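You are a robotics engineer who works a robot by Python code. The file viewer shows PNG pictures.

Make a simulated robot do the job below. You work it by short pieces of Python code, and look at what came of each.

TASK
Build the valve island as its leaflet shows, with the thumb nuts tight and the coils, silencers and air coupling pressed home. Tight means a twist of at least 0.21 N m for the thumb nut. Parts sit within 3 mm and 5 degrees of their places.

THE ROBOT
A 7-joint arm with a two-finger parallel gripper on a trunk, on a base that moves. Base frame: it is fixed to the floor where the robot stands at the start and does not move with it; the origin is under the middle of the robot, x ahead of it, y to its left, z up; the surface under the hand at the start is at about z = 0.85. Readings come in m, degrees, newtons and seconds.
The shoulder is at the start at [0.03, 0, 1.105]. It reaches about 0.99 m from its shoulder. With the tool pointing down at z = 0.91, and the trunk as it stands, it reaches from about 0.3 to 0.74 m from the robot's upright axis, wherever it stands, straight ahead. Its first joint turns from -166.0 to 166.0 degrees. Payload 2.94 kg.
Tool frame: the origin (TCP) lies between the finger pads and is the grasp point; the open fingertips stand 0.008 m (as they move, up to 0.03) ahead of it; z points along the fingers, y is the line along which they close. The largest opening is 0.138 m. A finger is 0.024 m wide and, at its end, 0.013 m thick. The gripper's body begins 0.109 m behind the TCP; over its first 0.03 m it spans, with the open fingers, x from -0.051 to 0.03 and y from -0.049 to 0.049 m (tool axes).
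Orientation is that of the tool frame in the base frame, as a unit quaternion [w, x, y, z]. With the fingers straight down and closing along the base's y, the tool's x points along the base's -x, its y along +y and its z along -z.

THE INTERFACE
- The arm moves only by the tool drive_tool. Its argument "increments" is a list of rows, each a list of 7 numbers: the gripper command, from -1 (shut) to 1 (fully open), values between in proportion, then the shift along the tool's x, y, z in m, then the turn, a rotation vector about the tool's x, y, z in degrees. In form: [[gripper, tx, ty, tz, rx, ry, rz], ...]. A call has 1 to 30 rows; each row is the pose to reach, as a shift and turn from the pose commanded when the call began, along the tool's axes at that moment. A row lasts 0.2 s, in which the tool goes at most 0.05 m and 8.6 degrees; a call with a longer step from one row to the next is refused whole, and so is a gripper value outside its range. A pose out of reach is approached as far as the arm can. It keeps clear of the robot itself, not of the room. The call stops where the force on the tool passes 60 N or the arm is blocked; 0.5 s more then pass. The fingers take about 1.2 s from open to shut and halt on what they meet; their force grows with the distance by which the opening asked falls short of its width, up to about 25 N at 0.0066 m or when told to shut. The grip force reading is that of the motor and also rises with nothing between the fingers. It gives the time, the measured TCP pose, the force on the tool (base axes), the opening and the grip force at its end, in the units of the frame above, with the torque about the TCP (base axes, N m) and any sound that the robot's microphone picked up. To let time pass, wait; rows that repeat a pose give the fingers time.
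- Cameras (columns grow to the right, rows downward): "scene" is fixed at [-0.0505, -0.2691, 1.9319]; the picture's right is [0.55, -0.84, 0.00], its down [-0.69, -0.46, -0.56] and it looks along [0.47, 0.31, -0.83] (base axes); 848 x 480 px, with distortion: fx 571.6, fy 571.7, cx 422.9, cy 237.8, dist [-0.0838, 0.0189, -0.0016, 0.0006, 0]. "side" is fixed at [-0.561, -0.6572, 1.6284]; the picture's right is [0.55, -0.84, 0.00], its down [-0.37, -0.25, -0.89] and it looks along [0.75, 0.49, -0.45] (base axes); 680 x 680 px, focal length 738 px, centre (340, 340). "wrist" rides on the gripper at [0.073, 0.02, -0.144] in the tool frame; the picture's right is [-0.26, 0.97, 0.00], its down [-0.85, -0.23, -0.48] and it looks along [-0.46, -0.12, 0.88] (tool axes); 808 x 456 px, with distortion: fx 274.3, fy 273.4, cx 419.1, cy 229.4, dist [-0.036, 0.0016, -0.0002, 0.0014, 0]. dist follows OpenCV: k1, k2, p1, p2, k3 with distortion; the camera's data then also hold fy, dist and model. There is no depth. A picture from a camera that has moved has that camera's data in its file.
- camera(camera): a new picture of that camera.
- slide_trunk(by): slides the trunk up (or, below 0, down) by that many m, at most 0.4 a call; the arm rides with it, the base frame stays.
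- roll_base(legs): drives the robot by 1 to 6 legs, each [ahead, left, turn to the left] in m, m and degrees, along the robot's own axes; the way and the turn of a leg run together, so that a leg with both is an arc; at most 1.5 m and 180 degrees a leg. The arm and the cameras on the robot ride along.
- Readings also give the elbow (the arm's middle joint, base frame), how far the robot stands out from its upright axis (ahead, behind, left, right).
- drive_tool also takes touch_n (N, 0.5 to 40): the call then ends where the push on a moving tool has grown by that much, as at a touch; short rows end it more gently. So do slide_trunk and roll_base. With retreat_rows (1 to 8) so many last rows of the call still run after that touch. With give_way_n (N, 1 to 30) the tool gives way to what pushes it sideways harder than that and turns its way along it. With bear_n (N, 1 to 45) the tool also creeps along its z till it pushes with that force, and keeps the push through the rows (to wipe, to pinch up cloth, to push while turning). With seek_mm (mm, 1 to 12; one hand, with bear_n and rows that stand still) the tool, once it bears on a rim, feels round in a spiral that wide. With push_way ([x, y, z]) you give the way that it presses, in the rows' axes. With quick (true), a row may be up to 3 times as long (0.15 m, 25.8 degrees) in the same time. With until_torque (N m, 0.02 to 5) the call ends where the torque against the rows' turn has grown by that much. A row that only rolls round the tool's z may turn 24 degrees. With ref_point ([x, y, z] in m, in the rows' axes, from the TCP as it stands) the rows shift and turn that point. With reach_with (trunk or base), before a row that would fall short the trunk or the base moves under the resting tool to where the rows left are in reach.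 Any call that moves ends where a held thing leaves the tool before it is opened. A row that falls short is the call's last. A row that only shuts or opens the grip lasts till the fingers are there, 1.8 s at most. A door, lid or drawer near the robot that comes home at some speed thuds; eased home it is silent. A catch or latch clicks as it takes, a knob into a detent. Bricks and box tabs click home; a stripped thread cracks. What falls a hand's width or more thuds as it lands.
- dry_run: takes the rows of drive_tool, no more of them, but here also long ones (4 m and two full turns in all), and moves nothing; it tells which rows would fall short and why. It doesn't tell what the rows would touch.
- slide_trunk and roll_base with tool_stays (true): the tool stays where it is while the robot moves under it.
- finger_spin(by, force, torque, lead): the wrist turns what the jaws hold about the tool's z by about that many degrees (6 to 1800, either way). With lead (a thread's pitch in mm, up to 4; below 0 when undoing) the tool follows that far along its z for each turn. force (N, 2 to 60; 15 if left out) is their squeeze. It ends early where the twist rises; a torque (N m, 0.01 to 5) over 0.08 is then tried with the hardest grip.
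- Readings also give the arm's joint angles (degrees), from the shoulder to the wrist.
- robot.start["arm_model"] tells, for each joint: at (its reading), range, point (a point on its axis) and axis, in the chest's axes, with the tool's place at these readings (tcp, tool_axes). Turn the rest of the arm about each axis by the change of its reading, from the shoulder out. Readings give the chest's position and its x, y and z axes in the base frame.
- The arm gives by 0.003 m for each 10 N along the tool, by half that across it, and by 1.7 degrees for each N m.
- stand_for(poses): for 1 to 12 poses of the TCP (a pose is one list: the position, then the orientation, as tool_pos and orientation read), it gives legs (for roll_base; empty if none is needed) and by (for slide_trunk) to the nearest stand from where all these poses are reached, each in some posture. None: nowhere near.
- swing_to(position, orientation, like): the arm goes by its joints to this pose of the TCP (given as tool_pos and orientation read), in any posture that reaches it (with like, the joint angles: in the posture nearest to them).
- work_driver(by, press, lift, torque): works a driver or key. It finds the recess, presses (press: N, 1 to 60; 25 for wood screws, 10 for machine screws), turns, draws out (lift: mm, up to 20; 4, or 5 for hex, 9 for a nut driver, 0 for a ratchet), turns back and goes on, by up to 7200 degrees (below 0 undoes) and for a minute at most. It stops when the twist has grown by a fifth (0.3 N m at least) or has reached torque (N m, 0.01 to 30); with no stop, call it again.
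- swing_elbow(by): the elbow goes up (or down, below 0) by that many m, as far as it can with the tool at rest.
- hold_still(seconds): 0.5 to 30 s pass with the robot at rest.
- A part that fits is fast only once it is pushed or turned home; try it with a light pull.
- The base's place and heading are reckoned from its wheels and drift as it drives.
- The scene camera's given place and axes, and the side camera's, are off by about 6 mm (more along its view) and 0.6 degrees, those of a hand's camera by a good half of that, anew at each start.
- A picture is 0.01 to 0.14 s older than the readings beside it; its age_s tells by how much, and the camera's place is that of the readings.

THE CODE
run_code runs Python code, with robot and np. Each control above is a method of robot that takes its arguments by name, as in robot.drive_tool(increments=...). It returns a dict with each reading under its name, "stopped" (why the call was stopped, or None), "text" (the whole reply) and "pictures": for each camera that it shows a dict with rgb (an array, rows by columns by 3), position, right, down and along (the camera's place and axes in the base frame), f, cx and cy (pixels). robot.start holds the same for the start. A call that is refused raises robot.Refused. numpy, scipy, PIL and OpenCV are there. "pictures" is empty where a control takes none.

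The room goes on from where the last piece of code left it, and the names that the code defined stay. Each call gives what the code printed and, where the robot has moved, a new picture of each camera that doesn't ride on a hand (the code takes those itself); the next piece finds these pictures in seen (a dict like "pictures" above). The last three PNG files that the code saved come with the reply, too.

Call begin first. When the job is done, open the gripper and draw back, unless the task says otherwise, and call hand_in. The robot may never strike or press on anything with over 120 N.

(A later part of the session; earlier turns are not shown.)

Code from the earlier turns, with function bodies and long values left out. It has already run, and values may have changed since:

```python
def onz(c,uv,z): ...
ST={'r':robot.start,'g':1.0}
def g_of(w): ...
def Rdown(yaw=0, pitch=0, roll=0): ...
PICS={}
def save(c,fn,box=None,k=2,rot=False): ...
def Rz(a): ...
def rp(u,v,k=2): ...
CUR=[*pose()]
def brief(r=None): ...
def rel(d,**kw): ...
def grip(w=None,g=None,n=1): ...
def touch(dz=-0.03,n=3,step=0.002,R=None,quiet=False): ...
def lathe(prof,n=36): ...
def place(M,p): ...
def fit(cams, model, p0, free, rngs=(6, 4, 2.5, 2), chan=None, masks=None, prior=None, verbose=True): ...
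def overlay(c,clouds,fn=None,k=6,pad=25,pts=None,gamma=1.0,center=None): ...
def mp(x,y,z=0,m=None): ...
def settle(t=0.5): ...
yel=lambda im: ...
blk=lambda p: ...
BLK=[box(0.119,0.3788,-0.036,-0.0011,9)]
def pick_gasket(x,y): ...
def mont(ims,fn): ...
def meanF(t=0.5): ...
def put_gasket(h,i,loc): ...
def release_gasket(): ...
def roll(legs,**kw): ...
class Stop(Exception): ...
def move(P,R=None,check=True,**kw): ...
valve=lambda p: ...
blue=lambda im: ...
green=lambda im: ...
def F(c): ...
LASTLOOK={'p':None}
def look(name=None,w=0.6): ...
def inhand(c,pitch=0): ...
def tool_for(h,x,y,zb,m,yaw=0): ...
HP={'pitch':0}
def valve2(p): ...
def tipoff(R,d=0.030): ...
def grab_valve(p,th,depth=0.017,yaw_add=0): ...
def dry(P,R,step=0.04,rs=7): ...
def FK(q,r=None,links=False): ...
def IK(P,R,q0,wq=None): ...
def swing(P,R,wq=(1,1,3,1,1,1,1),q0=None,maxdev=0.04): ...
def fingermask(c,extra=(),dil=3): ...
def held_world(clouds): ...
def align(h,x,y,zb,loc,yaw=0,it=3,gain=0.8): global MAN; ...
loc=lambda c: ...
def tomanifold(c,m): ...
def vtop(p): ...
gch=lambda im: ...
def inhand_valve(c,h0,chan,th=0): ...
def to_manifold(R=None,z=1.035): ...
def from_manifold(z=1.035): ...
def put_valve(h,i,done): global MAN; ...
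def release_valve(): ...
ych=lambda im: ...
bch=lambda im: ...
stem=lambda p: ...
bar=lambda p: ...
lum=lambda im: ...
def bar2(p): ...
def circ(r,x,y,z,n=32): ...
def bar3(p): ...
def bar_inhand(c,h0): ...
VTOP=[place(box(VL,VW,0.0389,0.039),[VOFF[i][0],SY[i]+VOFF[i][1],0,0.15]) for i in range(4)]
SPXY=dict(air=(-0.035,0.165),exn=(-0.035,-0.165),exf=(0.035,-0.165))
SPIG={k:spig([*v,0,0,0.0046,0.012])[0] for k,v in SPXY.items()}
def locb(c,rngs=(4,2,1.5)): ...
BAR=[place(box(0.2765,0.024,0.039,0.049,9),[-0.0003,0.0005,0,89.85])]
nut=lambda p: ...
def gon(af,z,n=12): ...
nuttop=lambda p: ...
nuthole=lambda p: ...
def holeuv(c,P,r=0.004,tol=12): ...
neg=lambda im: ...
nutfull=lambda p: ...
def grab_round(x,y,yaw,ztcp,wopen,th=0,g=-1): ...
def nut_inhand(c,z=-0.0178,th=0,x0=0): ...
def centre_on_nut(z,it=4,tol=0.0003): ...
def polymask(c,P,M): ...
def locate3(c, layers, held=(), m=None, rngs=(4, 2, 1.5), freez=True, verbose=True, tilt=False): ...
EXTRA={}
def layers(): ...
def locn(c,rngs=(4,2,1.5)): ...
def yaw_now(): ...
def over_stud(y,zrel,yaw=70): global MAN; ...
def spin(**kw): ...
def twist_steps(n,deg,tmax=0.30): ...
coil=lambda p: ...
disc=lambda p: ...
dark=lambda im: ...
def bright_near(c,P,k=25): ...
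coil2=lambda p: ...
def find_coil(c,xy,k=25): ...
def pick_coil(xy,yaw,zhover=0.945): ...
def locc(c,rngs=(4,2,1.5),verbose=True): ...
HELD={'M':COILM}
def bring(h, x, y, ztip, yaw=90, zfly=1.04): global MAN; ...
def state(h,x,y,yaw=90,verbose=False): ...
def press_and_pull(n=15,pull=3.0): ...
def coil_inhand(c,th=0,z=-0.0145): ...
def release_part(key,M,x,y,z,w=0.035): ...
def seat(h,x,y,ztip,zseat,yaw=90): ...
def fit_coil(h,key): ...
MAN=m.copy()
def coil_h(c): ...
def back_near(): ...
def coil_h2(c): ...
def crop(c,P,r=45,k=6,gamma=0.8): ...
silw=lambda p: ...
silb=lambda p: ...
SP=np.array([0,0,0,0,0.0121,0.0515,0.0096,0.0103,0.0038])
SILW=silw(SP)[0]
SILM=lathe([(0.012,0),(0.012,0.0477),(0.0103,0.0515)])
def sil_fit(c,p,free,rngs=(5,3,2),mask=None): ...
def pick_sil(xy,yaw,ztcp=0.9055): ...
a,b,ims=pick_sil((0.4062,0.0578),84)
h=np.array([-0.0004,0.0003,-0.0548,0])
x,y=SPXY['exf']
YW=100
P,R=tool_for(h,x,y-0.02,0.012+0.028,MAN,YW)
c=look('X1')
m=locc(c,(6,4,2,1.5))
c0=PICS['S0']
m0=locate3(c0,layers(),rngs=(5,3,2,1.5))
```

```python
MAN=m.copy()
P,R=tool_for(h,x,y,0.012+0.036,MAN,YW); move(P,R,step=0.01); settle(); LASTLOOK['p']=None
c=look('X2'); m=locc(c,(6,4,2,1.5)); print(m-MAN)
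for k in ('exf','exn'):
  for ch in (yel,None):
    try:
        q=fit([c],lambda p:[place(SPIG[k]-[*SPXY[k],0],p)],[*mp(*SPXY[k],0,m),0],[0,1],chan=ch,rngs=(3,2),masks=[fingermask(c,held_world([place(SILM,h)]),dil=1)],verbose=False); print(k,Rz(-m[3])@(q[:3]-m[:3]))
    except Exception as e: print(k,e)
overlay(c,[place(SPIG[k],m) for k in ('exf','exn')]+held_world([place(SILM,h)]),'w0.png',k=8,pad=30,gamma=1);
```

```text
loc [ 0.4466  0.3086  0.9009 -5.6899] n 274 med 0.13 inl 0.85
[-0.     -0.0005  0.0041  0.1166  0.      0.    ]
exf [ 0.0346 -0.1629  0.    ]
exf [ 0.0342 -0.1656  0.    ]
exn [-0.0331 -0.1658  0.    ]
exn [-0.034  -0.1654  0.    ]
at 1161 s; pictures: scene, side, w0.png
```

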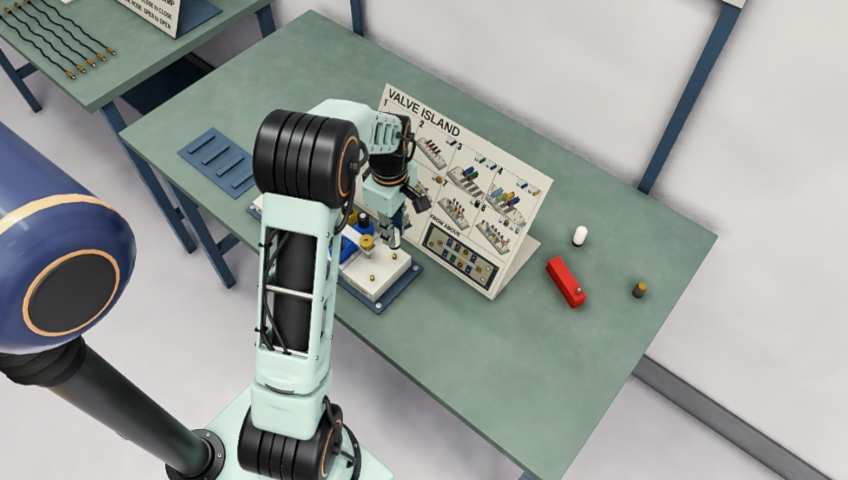

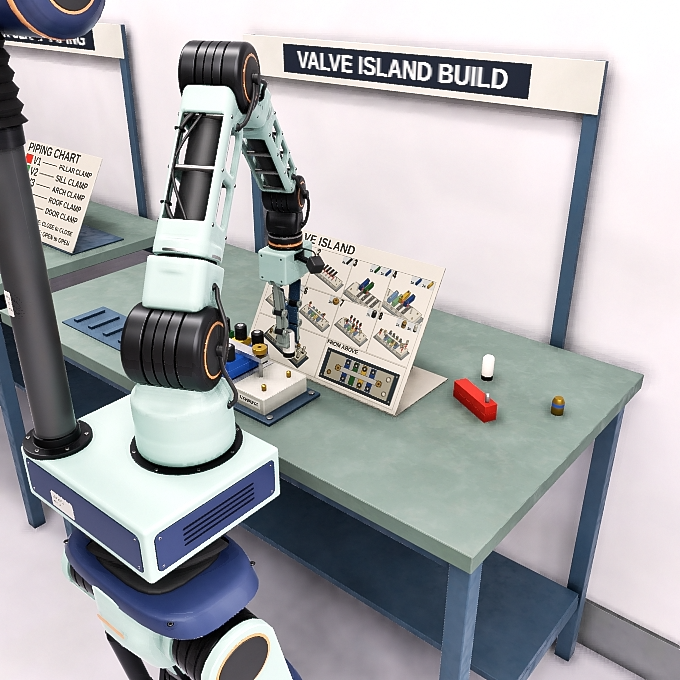

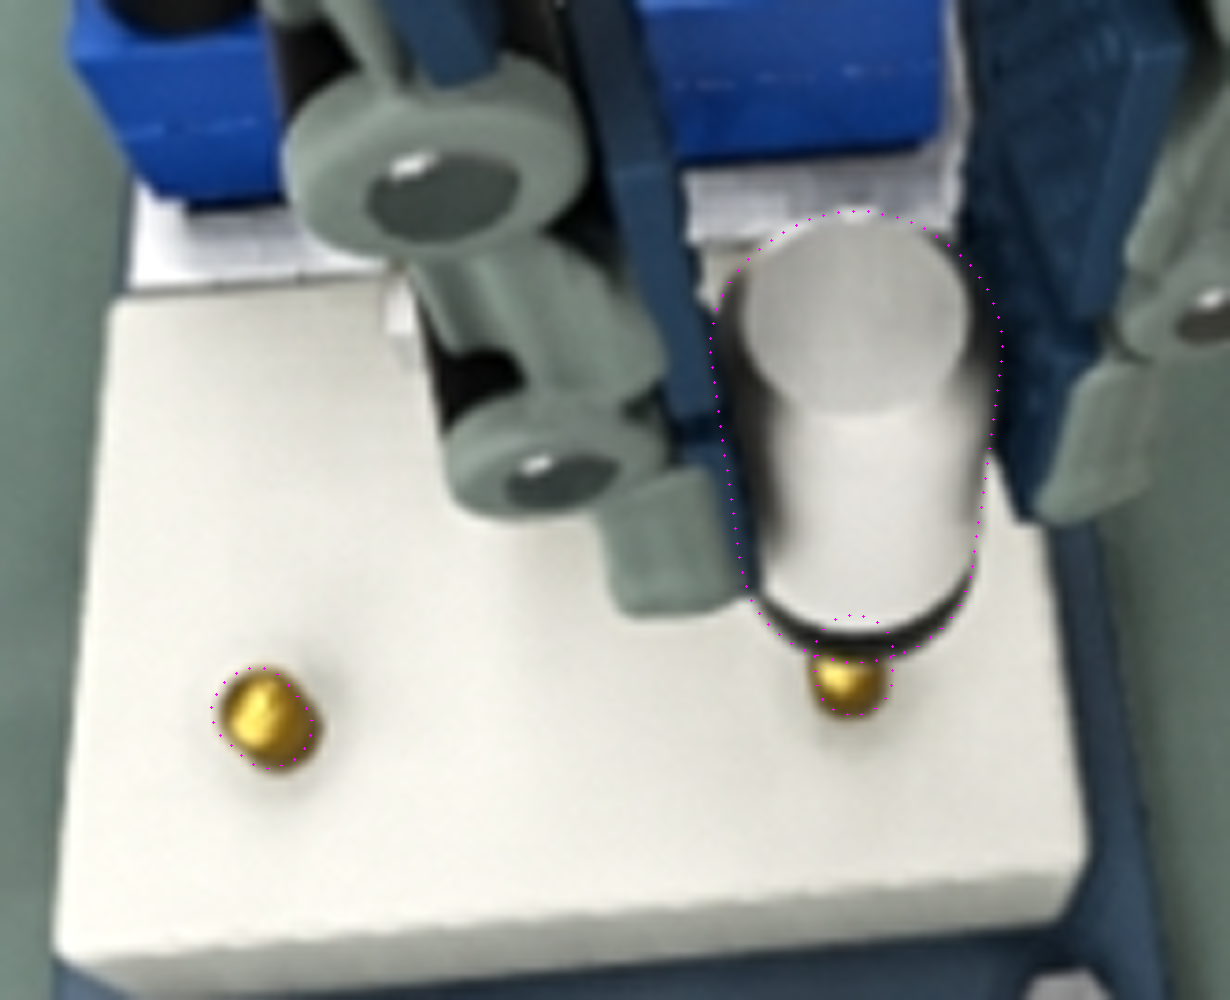

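```python
def loc_sp(c,keys,free=(0,1),m=None,verbose=True,held=True):
    m=(MAN if m is None else m).copy()
    mk=fingermask(c,held_world([place(HELD['M'],h)]) if held else (),dil=1)
    q=fit([c],lambda p:[place(SPIG[k],p) for k in keys],m[:4],list(free),chan=None,rngs=(4,2.5,2),masks=[mk],verbose=verbose)
    m[:4]=q; return m
MAN[2]=0.896; MAN[3]=-5.75
for cc in (c,look(),look()):
    loc_sp(cc,('exf','exn')); loc_sp(cc,('exf','exn'),(0,1,2,3)); loc_sp(cc,('exf',)); loc_sp(cc,('exn',))
    locate3(cc,layers(),held_world([place(SILM,h)]),freez=False,rngs=(3,2,1.5))
    locate3(cc,layers(),held_world([place(SILM,h)]),freez=True,rngs=(2,1.5))
print(CUR[0],ST['r']['tool_pos'])
```

```text
fit [ 0.4464  0.3095  0.896  -5.75  ] n 41 med 0.28 inl 0.78
fit [ 0.4473  0.3095  0.896  -6.0686] n 41 med 0.37 inl 0.9
fit [ 0.4462  0.3095  0.896  -5.75  ] n 13 med 0.18 inl 1.0
fit [ 0.4469  0.3096  0.896  -5.75  ] n 28 med 0.38 inl 0.79
loc [ 0.446   0.3096  0.896  -5.8845] n 275 med 0.21 inl 0.81
loc [ 0.4463  0.309   0.899  -5.8029] n 279 med 0.14 inl 0.82
fit [ 0.4464  0.3095  0.896  -5.75  ] n 41 med 0.29 inl 0.8
fit [ 0.4472  0.3095  0.8959 -6.0275] n 41 med 0.44 inl 0.95
fit [ 0.4462  0.3095  0.896  -5.75  ] n 13 med 0.15 inl 1.0
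fit [ 0.4469  0.3096  0.896  -5.75  ] n 28 med 0.39 inl 0.82
loc [ 0.446   0.3096  0.896  -5.9064] n 275 med 0.22 inl 0.81
loc [ 0.4464  0.3089  0.8991 -5.8168] n 279 med 0.14 inl 0.83
fit [ 0.4464  0.3095  0.896  -5.75  ] n 41 med 0.3 inl 0.78
fit [ 0.4473  0.3096  0.8959 -6.0854] n 41 med 0.38 inl 0.9
fit [ 0.4462  0.3095  0.896  -5.75  ] n 13 med 0.15 inl 1.0
fit [ 0.4469  0.3096  0.896  -5.75  ] n 28 med 0.38 inl 0.82
loc [ 0.4459  0.3096  0.896  -5.881 ] n 275 med 0.22 inl 0.81
loc [ 0.4464  0.3089  0.8991 -5.7964] n 280 med 0.14 inl 0.82
[0.4659 0.1415 0.9986] [0.466, 0.1415, 0.9977]
at 1161 s; pictures: none, as the robot has not moved
```

```python
MAN[:2]=[0.4463,0.3095]
def locz(c,rngs=(3,2,1.5),verbose=True): return locate3(c,layers(),held_world([place(HELD['M'],h)]),rngs=rngs,freez=False,verbose=verbose)
P,R=tool_for(h,x,y,0.012+0.005,MAN,YW); move(P,R,step=0.006); settle()
c=look(); m=locz(c); m2=loc_sp(c,('exn',)); P2,_=tool_for(h,x,y,0.012+0.005,m,YW); print('corr',(P2-CUR[0])*1000,'spigot-based',(m2[:2]-[0.4469,0.3096])*1000, ST['r']['tool_pos'],CUR[0])
overlay(c,[place(SPIG[k],m) for k in ('exf','exn')]+held_world([place(SILM,h)])+[place(EXTRA['nutR'],m)],'w0.png',k=6,pad=30,gamma=1);
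```

```text
loc [ 0.4463  0.3096  0.896  -5.9558] n 269 med 0.23 inl 0.84
fit [ 0.4472  0.3097  0.896  -5.75  ] n 32 med 0.4 inl 0.84
corr [-0.8243  0.3391  0.1754] spigot-based [0.3405 0.1281] [0.4649, 0.1411, 0.9672] [0.465  0.142  0.9676]
at 1163 s; pictures: scene, side, w0.png
```

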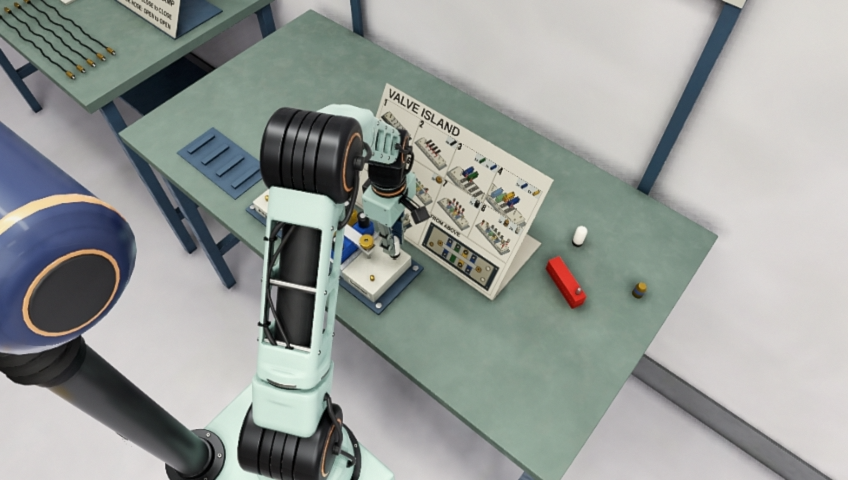

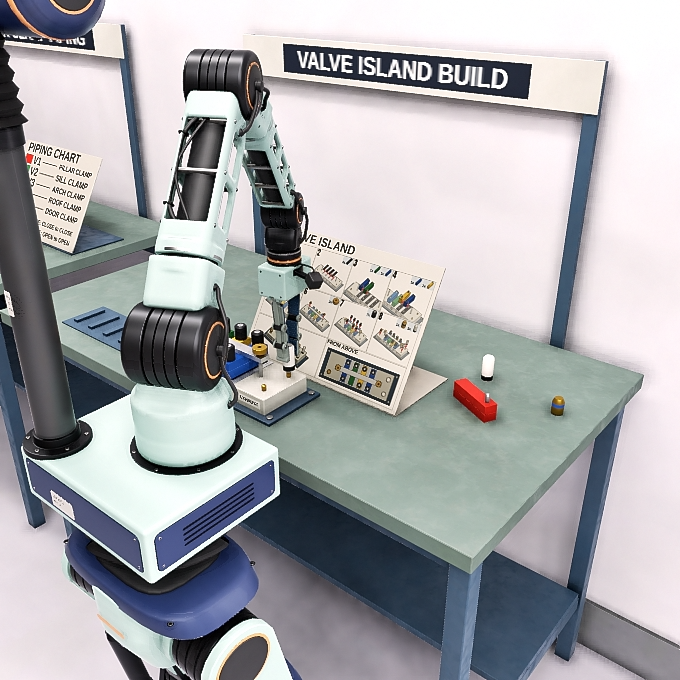

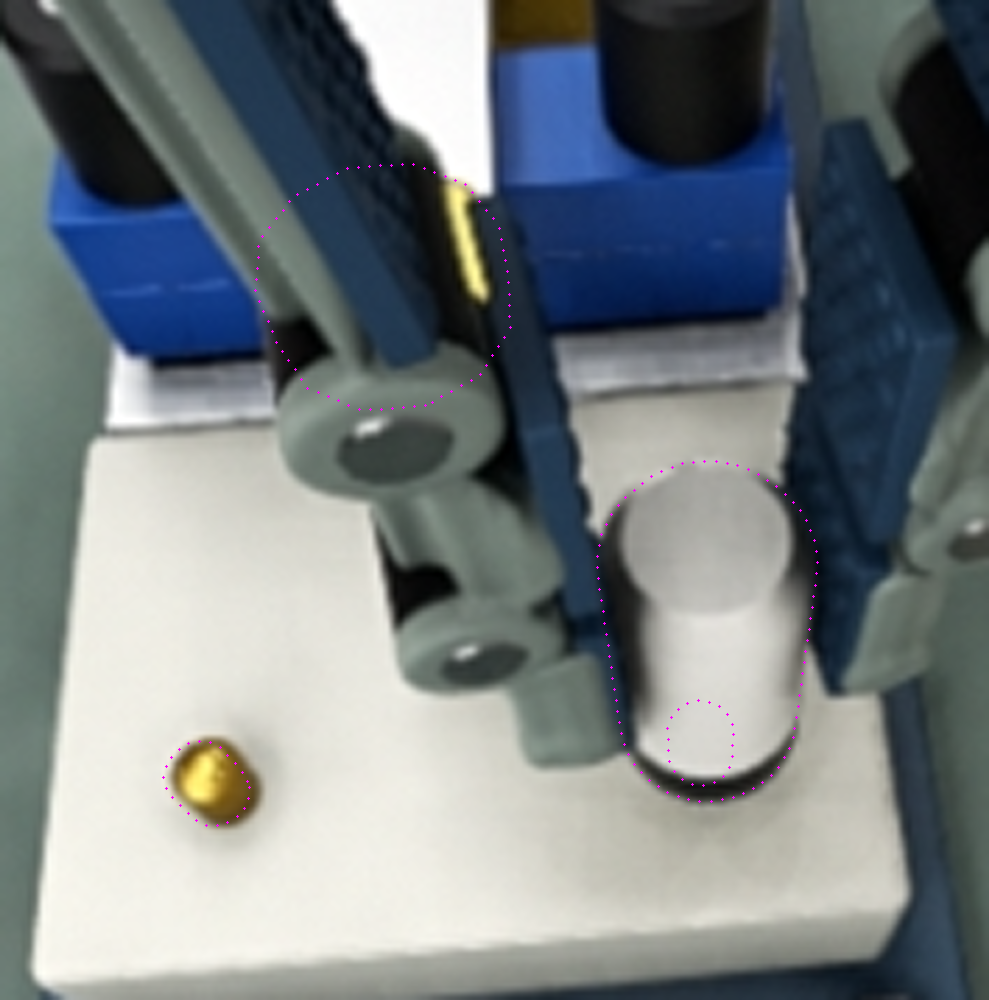

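```python
r=touch(-0.022,4,0.001,quiet=True); F_=meanF(); print(r['stopped'],r.get('heard'),F_,'underside',(CUR[0][2]+h[2]-0.896)*1000); brief()
```

```text
stopped in row 20: the force on the tool changed by as much as was asked; the commanded pose now lies on the row's line, as far along as the tool got snap [1.15 0.4  0.29] underside 0.500000000000056
t 1168.0 pos [0.4641, 0.1435, 0.9513] F [1.7, 0.3, 0.0] T [0.02, 0.05, -0.02] w 0.0235 gf 24.4 stop None {'mean force': [1.15, 0.4, 0.29]}
at 1168 s; pictures: scene, side
```

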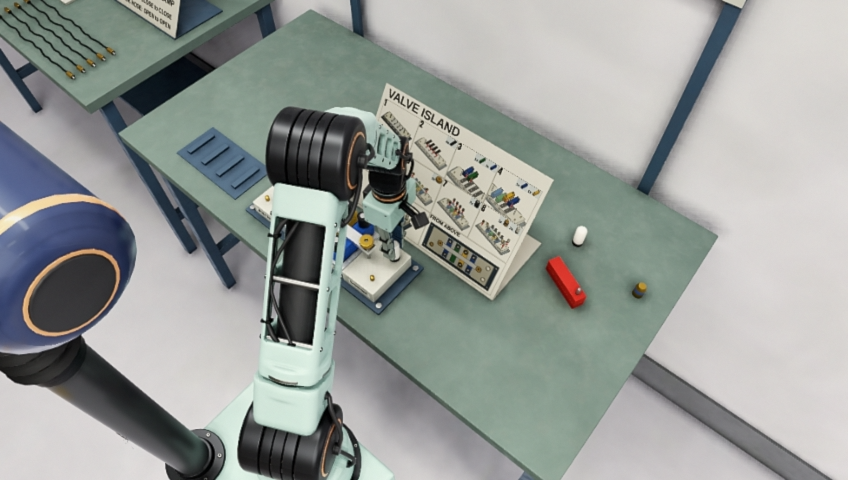

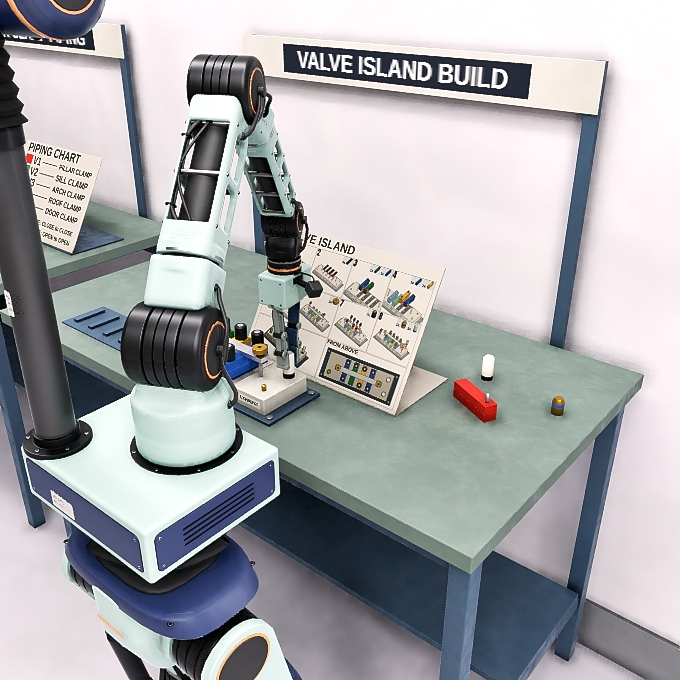

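```python
ok=press_and_pull(); print(ok); assert ok
release_part('exf',SILM,x,y,0.0,w=0.034)
move([0.42,0.06,1.045],Rdown(60)); move([0.39,-0.08,1.03],Rdown(10)); move([0.375,-0.19,1.03],Rdown(-6)); settle(); LASTLOOK['p']=None
roll([[0.115,0,0]]); settle(); LASTLOOK['p']=None; print(ST['r']['joint angles'])
move([0.60,-0.21,1.03]); move([0.70,-0.19,1.0],Rdown(30)); settle(); LASTLOOK['p']=None; c=look('F1'); save(c,'w0.png',rot=True)
```

```text
press: stopped True dz 0.0 None
  pull: stopped True dz 0.0 F [-0.28  0.17 -0.21] None
True
base [0.105, -0.0365, -6.1] dt 1.4
t 1183.1 pos [0.4887, -0.2017, 1.03] F [0.9, 0.1, 0.5] T [0.01, -0.01, -0.01] w 0.0336 gf 0.0 stop None {}
[-6.3, 17.2, -28.1, 123.0, 12.0, 42.0, -29.7]
at 1188 s; pictures: scene, side, w0.png
```

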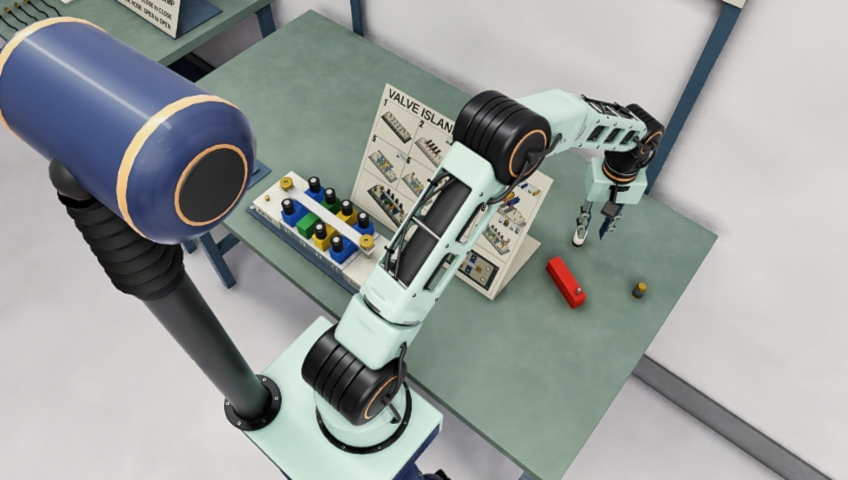

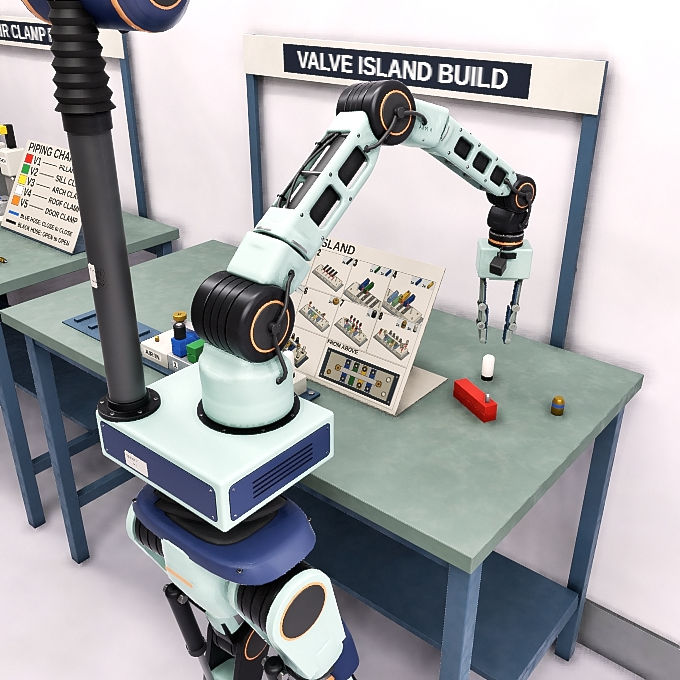

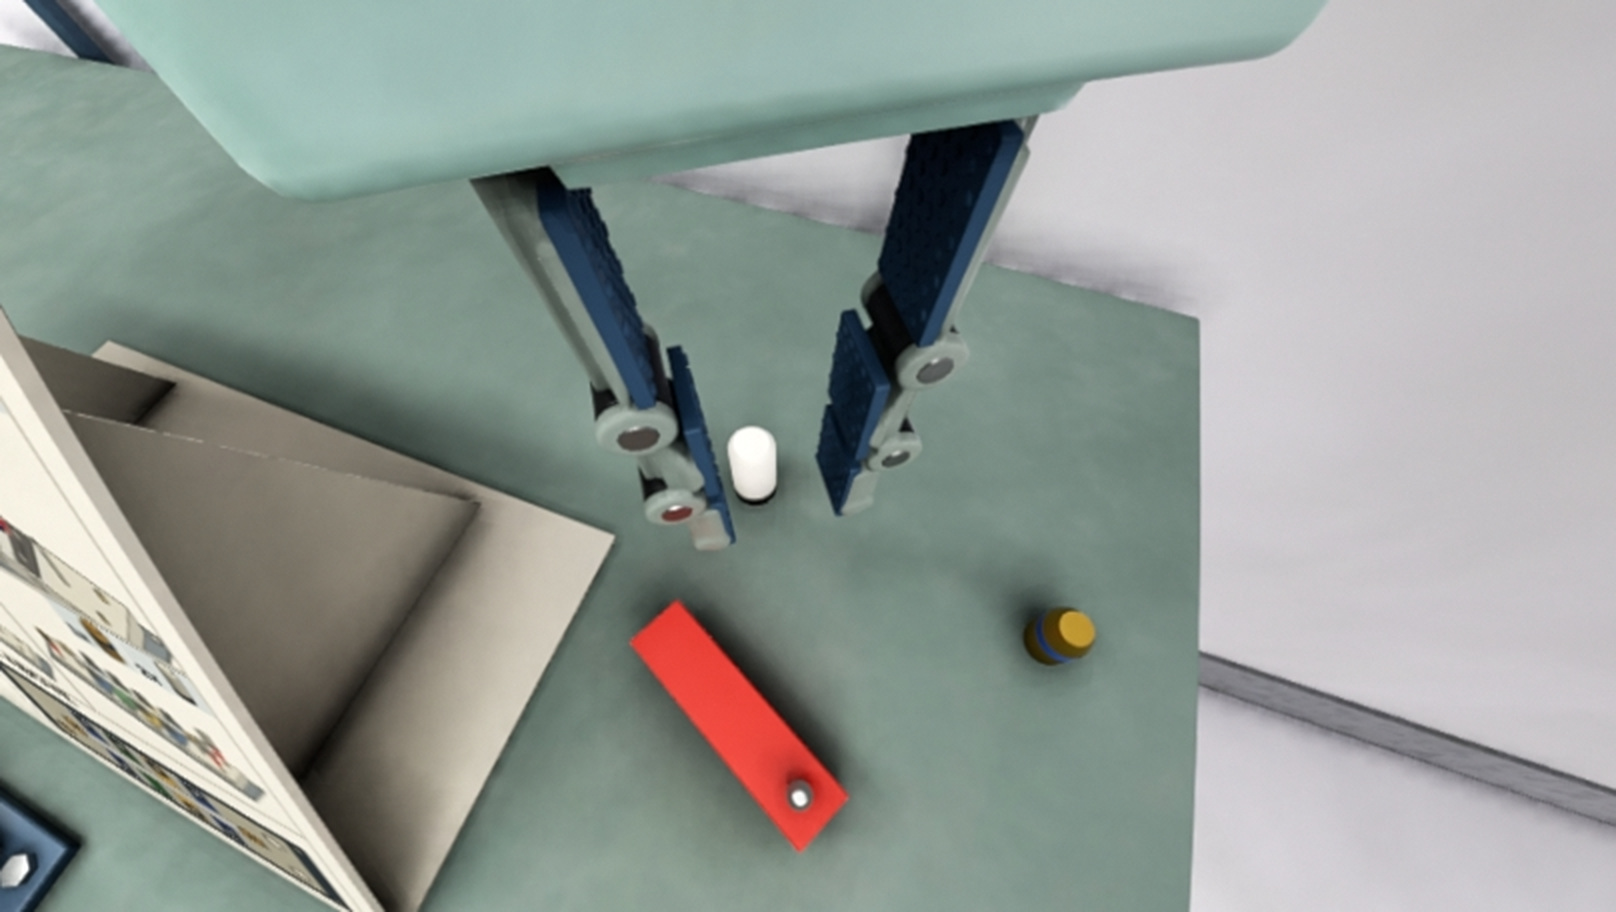

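```python
c=PICS['F1']; p=onz(c,rp(751,443),0.902); print(p,'coupling top',onz(c,rp(1076,629),0.8505+0.036))
p=sil_fit(c,[p[0],p[1],0.8505],[0,1],(8,5,3,2))
move([0.72,-0.19,1.0],Rdown(60)); grip(0.05)
a,b,ims=pick_sil(p[:2],60); mont(ims,'w0.png')
```

```text
[ 0.7553 -0.1618  0.902 ] coupling top [ 0.7069 -0.329   0.8865]
fit [ 0.755  -0.1619  0.8505  0.    ] n 67 med 0.09 inl 1.0
fit [ 0.755  -0.1609  0.8505  0.    ] n 81 med 0.11 inl 0.96
fit [ 0.0006  0.0002 -0.0555  0.    ] n 105 med 0.16 inl 0.86
t 1197.8 pos [0.7553, -0.1626, 0.9053] F [-0.5, -0.2, -0.6] T [-0.01, 0.01, -0.01] w 0.0238 gf 24.7 stop None {'mean force': [-0.33, 0.1, 0.25]}
fit [ 0.0001  0.0005 -0.0542  0.    ] n 48 med 0.14 inl 0.85
fit [ 0.0005  0.0004 -0.055   0.    ] n 48 med 0.19 inl 0.9
at 1200 s; pictures: scene, side, w0.png
```

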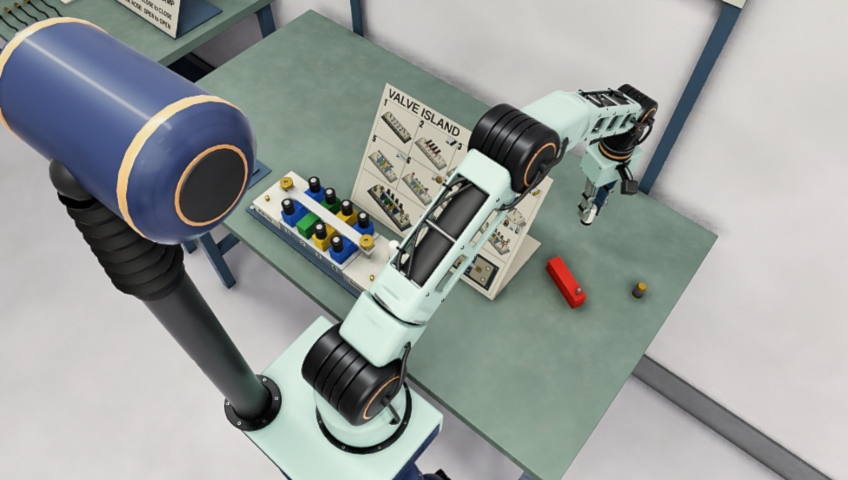

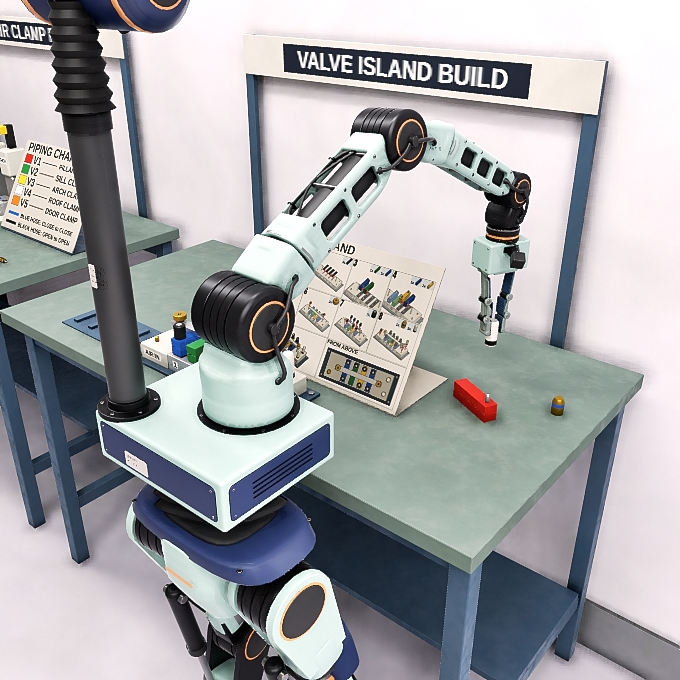

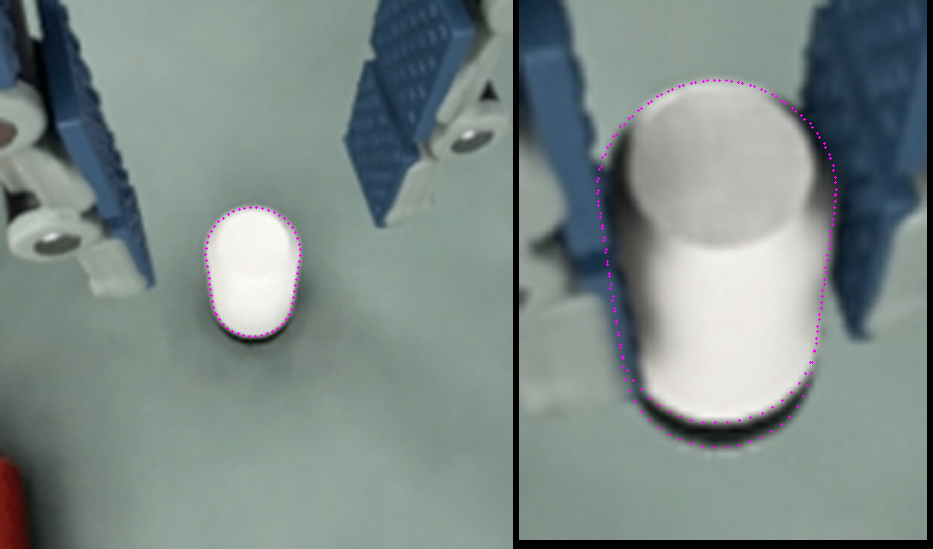

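```python
h=np.array([0.0004,0.0003,-0.0550,0]); HELD['M']=SILM
move([0.72,-0.23,1.03]); move([0.50,-0.20,1.03],Rdown(40)); move([0.475,-0.05,1.03],Rdown(60)); move([0.44,0.09,1.03],Rdown(74))
x,y=SPXY['exn']; YW=80
P,R=tool_for(h,x,y,0.012+0.045,MAN,YW); move([P[0]+0.01,P[1],1.025],R); move(P,R,step=0.01); settle(); LASTLOOK['p']=None
c=look('X3'); m=locate3(c,layers(),held_world([place(SILM,h)]),freez=False,rngs=(10,7,5,3,2,1.5)); print(m-MAN)
m2=loc_sp(c,('exn',),m=m); m3=locate3(c,layers(),held_world([place(SILM,h)]),m=m,rngs=(2,1.5))
overlay(c,[place(SPIG['exn'],m),place(EXTRA['exf'],m)]+[place(T,m) for T in VTOP]+[place(BLK[0],m)]+[place(EXTRA['nutR'],m)],'w0.png',k=4,pad=30,gamma=0.9); print(ST['r']['joint angles'])
```

```text
loc [ 0.4466  0.3112  0.896  -5.7918] n 272 med 0.09 inl 0.82
[ 0.0003  0.0017  0.     -0.0418  0.      0.    ]
fit [ 0.4468  0.3111  0.896  -5.7918] n 16 med 0.15 inl 1.0
loc [ 0.4462  0.311   0.897  -5.8244] n 269 med 0.11 inl 0.92
[-30.7, 10.6, 11.8, 136.1, -3.7, 33.7, -34.7]
at 1208 s; pictures: scene, side, w0.png
```

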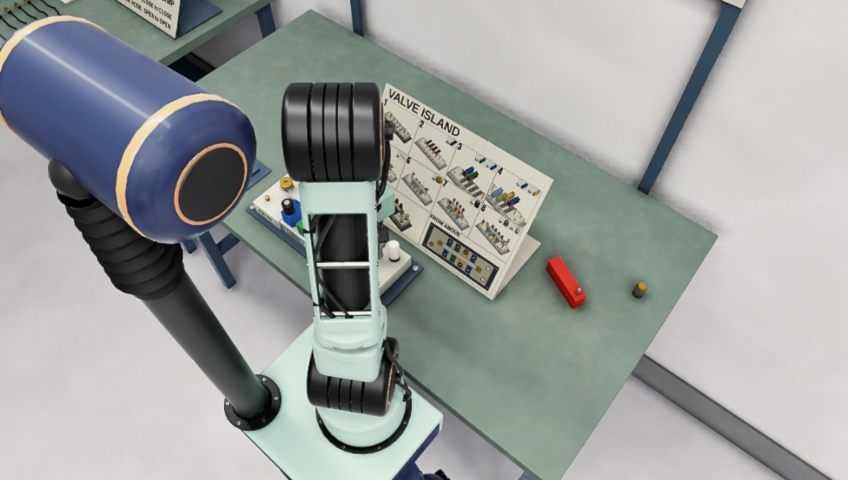

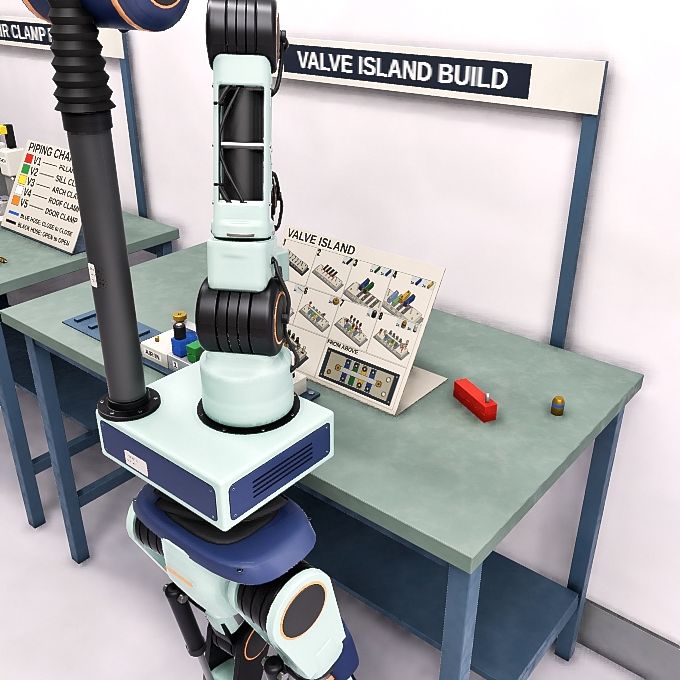

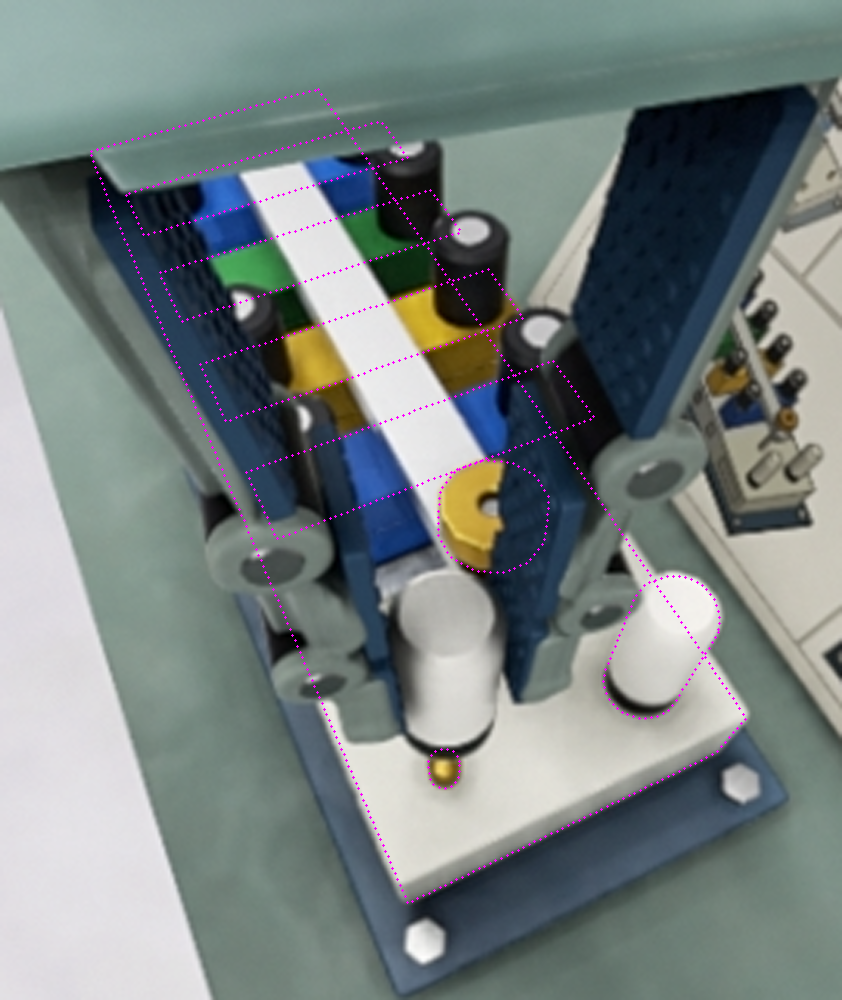

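```python
MAN=m.copy()
P,R=tool_for(h,x,y,0.012+0.005,MAN,YW); move(P,R,step=0.006); settle()
c=look(); m=locz(c); P2,_=tool_for(h,x,y,0.012+0.005,m,YW); d=P2-CUR[0]; print('corr',d*1000)
assert np.linalg.norm(d[:2])<0.002
if np.linalg.norm(d[:2])>0.0004: rel([*(0.7*d[:2]),0],step=0.001); settle()
r=touch(-0.022,4,0.001,quiet=True); F_=meanF(); print(r['stopped'],r.get('heard'),F_,'underside',(CUR[0][2]+h[2]-0.896)*1000); brief()
c=look(); overlay(c,[place(SILM,[*mp(x,y,0,m),0]),place(EXTRA['exf'],m)],'w0.png',k=5,pad=40,gamma=0.9);
```

```text
loc [ 0.4459  0.3105  0.896  -5.7893] n 258 med 0.1 inl 0.83
corr [-0.8601  0.3774 -0.0692]
stopped in row 9: the force on the tool changed by as much as was asked; the commanded pose now lies on the row's line, as far along as the tool got None [0.16 0.84 0.34] underside 10.199999999999987
t 1213.4 pos [0.3953, 0.1479, 0.9616] F [-0.4, 1.0, 0.2] T [0.05, -0.02, -0.02] w 0.0238 gf 25.1 stop None {'mean force': [0.16, 0.84, 0.34]}
at 1213 s; pictures: scene, side, w0.png
```

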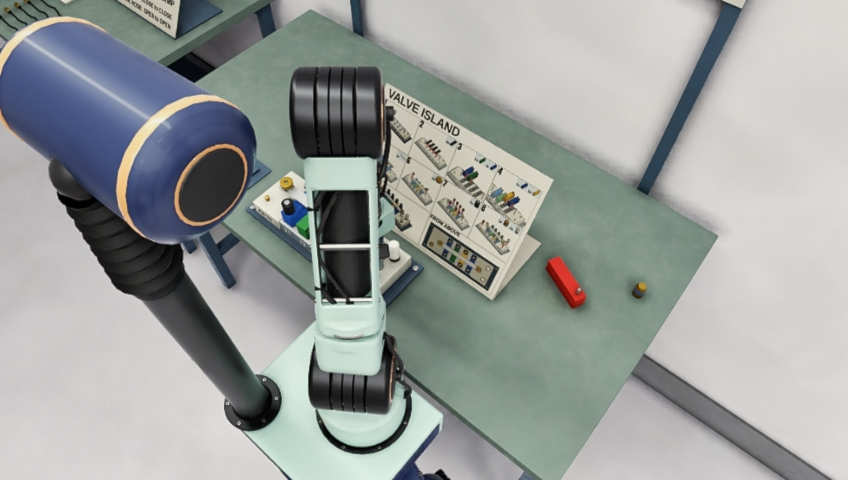

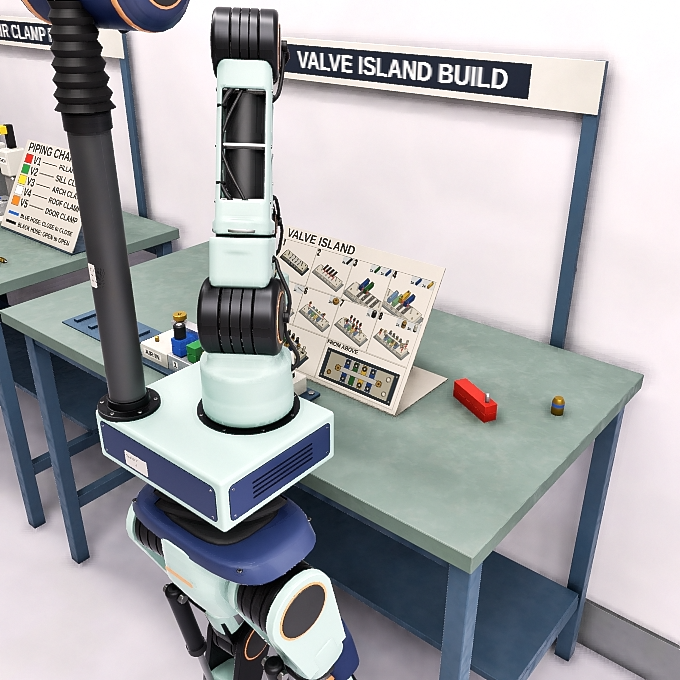

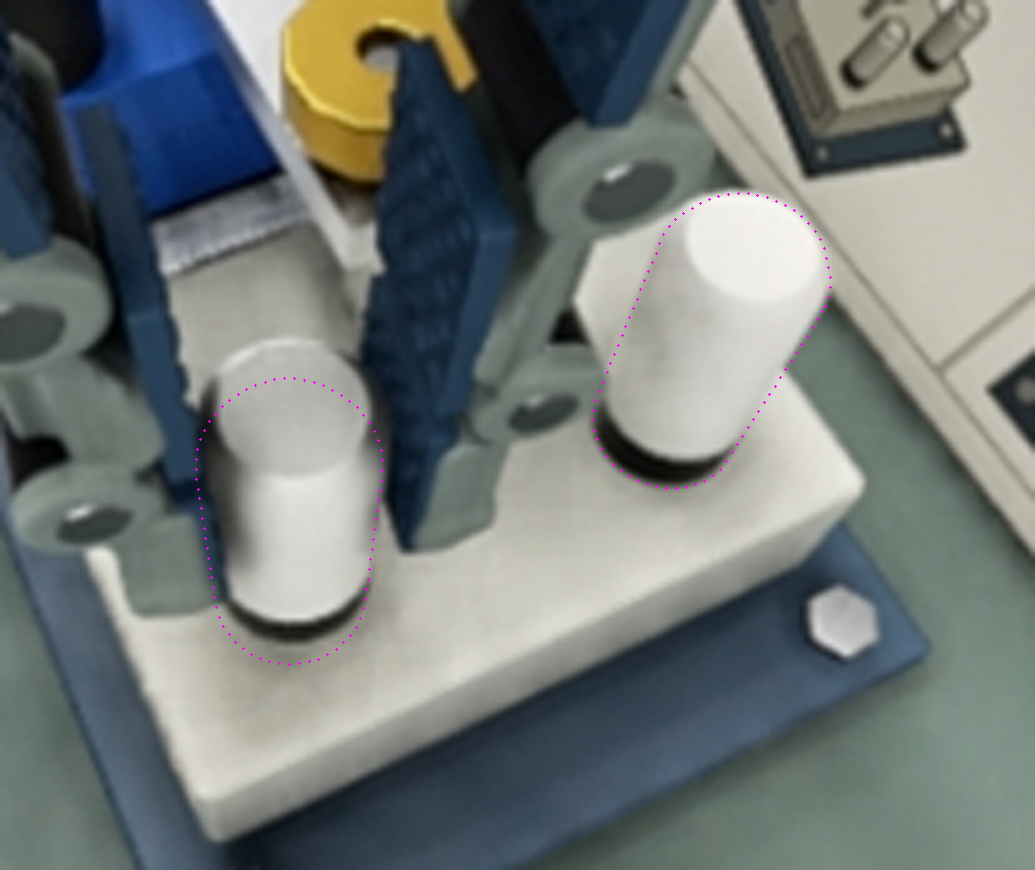

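```python
rel([0.0001,0.0004,0],step=0.001)
r=touch(-0.015,7,0.001,quiet=True); F_=meanF(); print(r['stopped'],r.get('heard'),F_,'underside',(CUR[0][2]+h[2]-0.896)*1000); brief()
c=look(); m=locz(c); overlay(c,[place(SILM,[*mp(x,y,0,m),0]),place(EXTRA['exf'],m)],'w0.png',k=5,pad=40,gamma=0.9);
```

```text
stopped in row 15: the force on the tool changed by as much as was asked; the commanded pose now lies on the row's line, as far along as the tool got snap [-0.45 -0.15 -0.18] underside -0.6000000000000449
t 1218.3 pos [0.395, 0.1512, 0.9504] F [-1.8, -0.2, 0.6] T [-0.05, -0.02, 0.01] w 0.0238 gf 24.7 stop None {'mean force': [-0.45, -0.15, -0.18]}
loc [ 0.4459  0.3099  0.896  -5.8629] n 234 med 0.09 inl 0.87
at 1218 s; pictures: scene, side, w0.png
```

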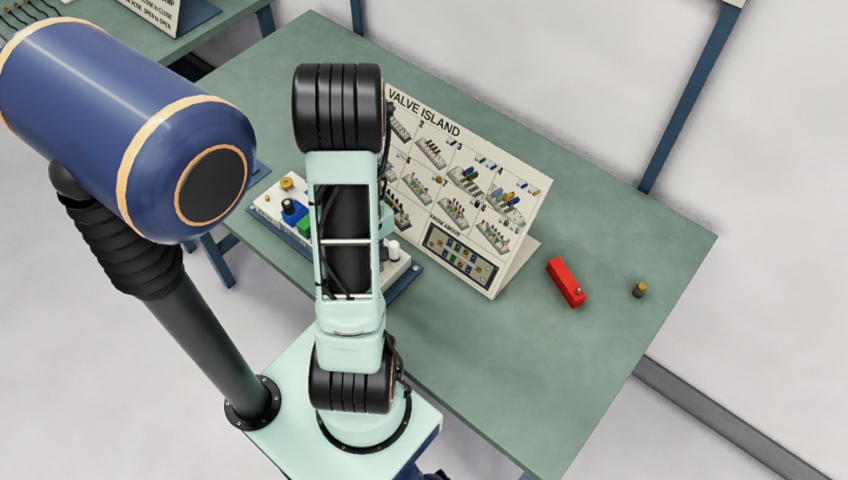

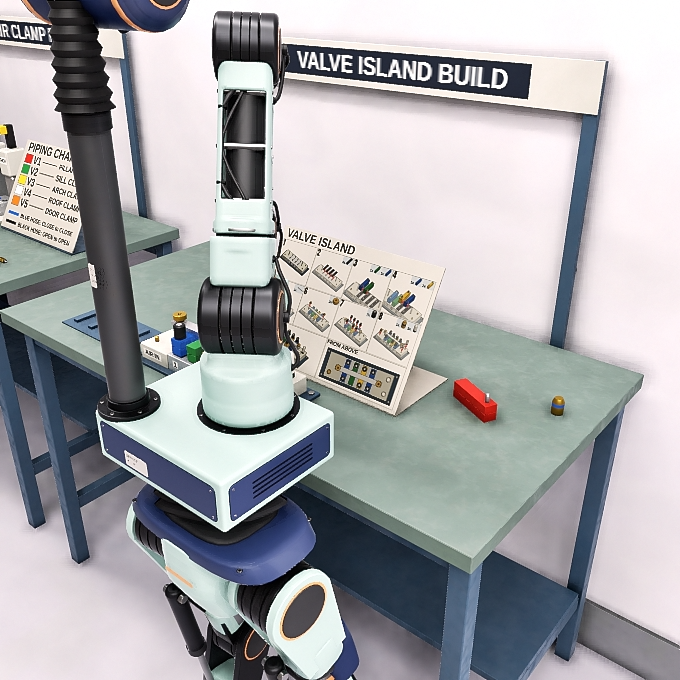

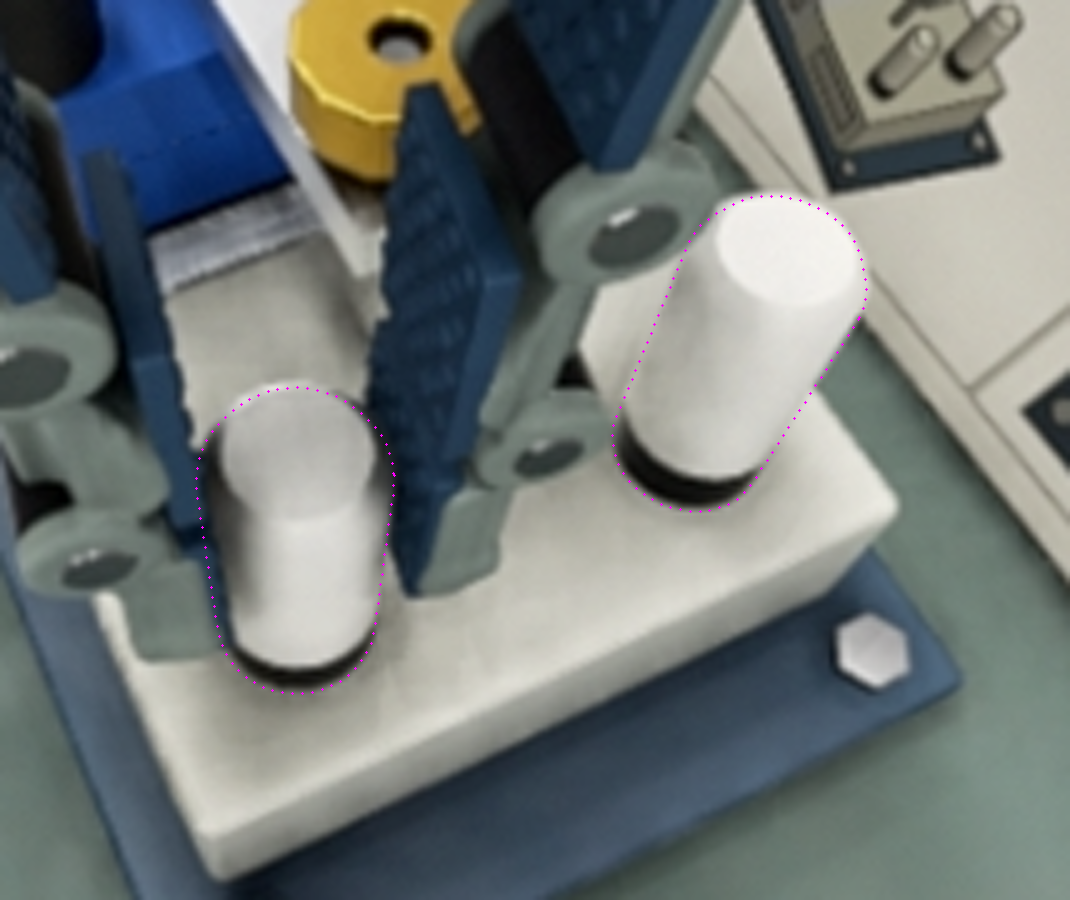

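```python
ok=press_and_pull(); print(ok); assert ok
grip(0.033); EXTRA['exn']=place(SILM,[x,y,0,0])
r=touch(0.04,3,0.004,quiet=True); assert not r['stopped']
move([CUR[0][0]+0.005,CUR[0][1]-0.005,1.015]); move([0.44,0.09,1.03]); move([0.475,-0.05,1.03],Rdown(40)); move([0.50,-0.20,1.03],Rdown(-6))
grip(0.05)
move([0.62,-0.31,0.97],Rdown(-20)); move([0.63,-0.31,0.935],step=0.02); settle(); LASTLOOK['p']=None; c2=look('K2')
move([0.64,-0.31,0.96],step=0.02); move([0.705,-0.331,0.955],step=0.02); settle(); LASTLOOK['p']=None; c1=look('K1')
P0=[0.705,-0.331,0.87]
mont([crop(c,P0,r=35,k=7) for c in (PICS['F1'],c1,c2)],'w0.png')
```

```text
press: stopped True dz 0.0 None
  pull: stopped True dz 0.0 F [-2.68  0.29 -0.29] None
True
at 1236 s; pictures: scene, side, w0.png
```

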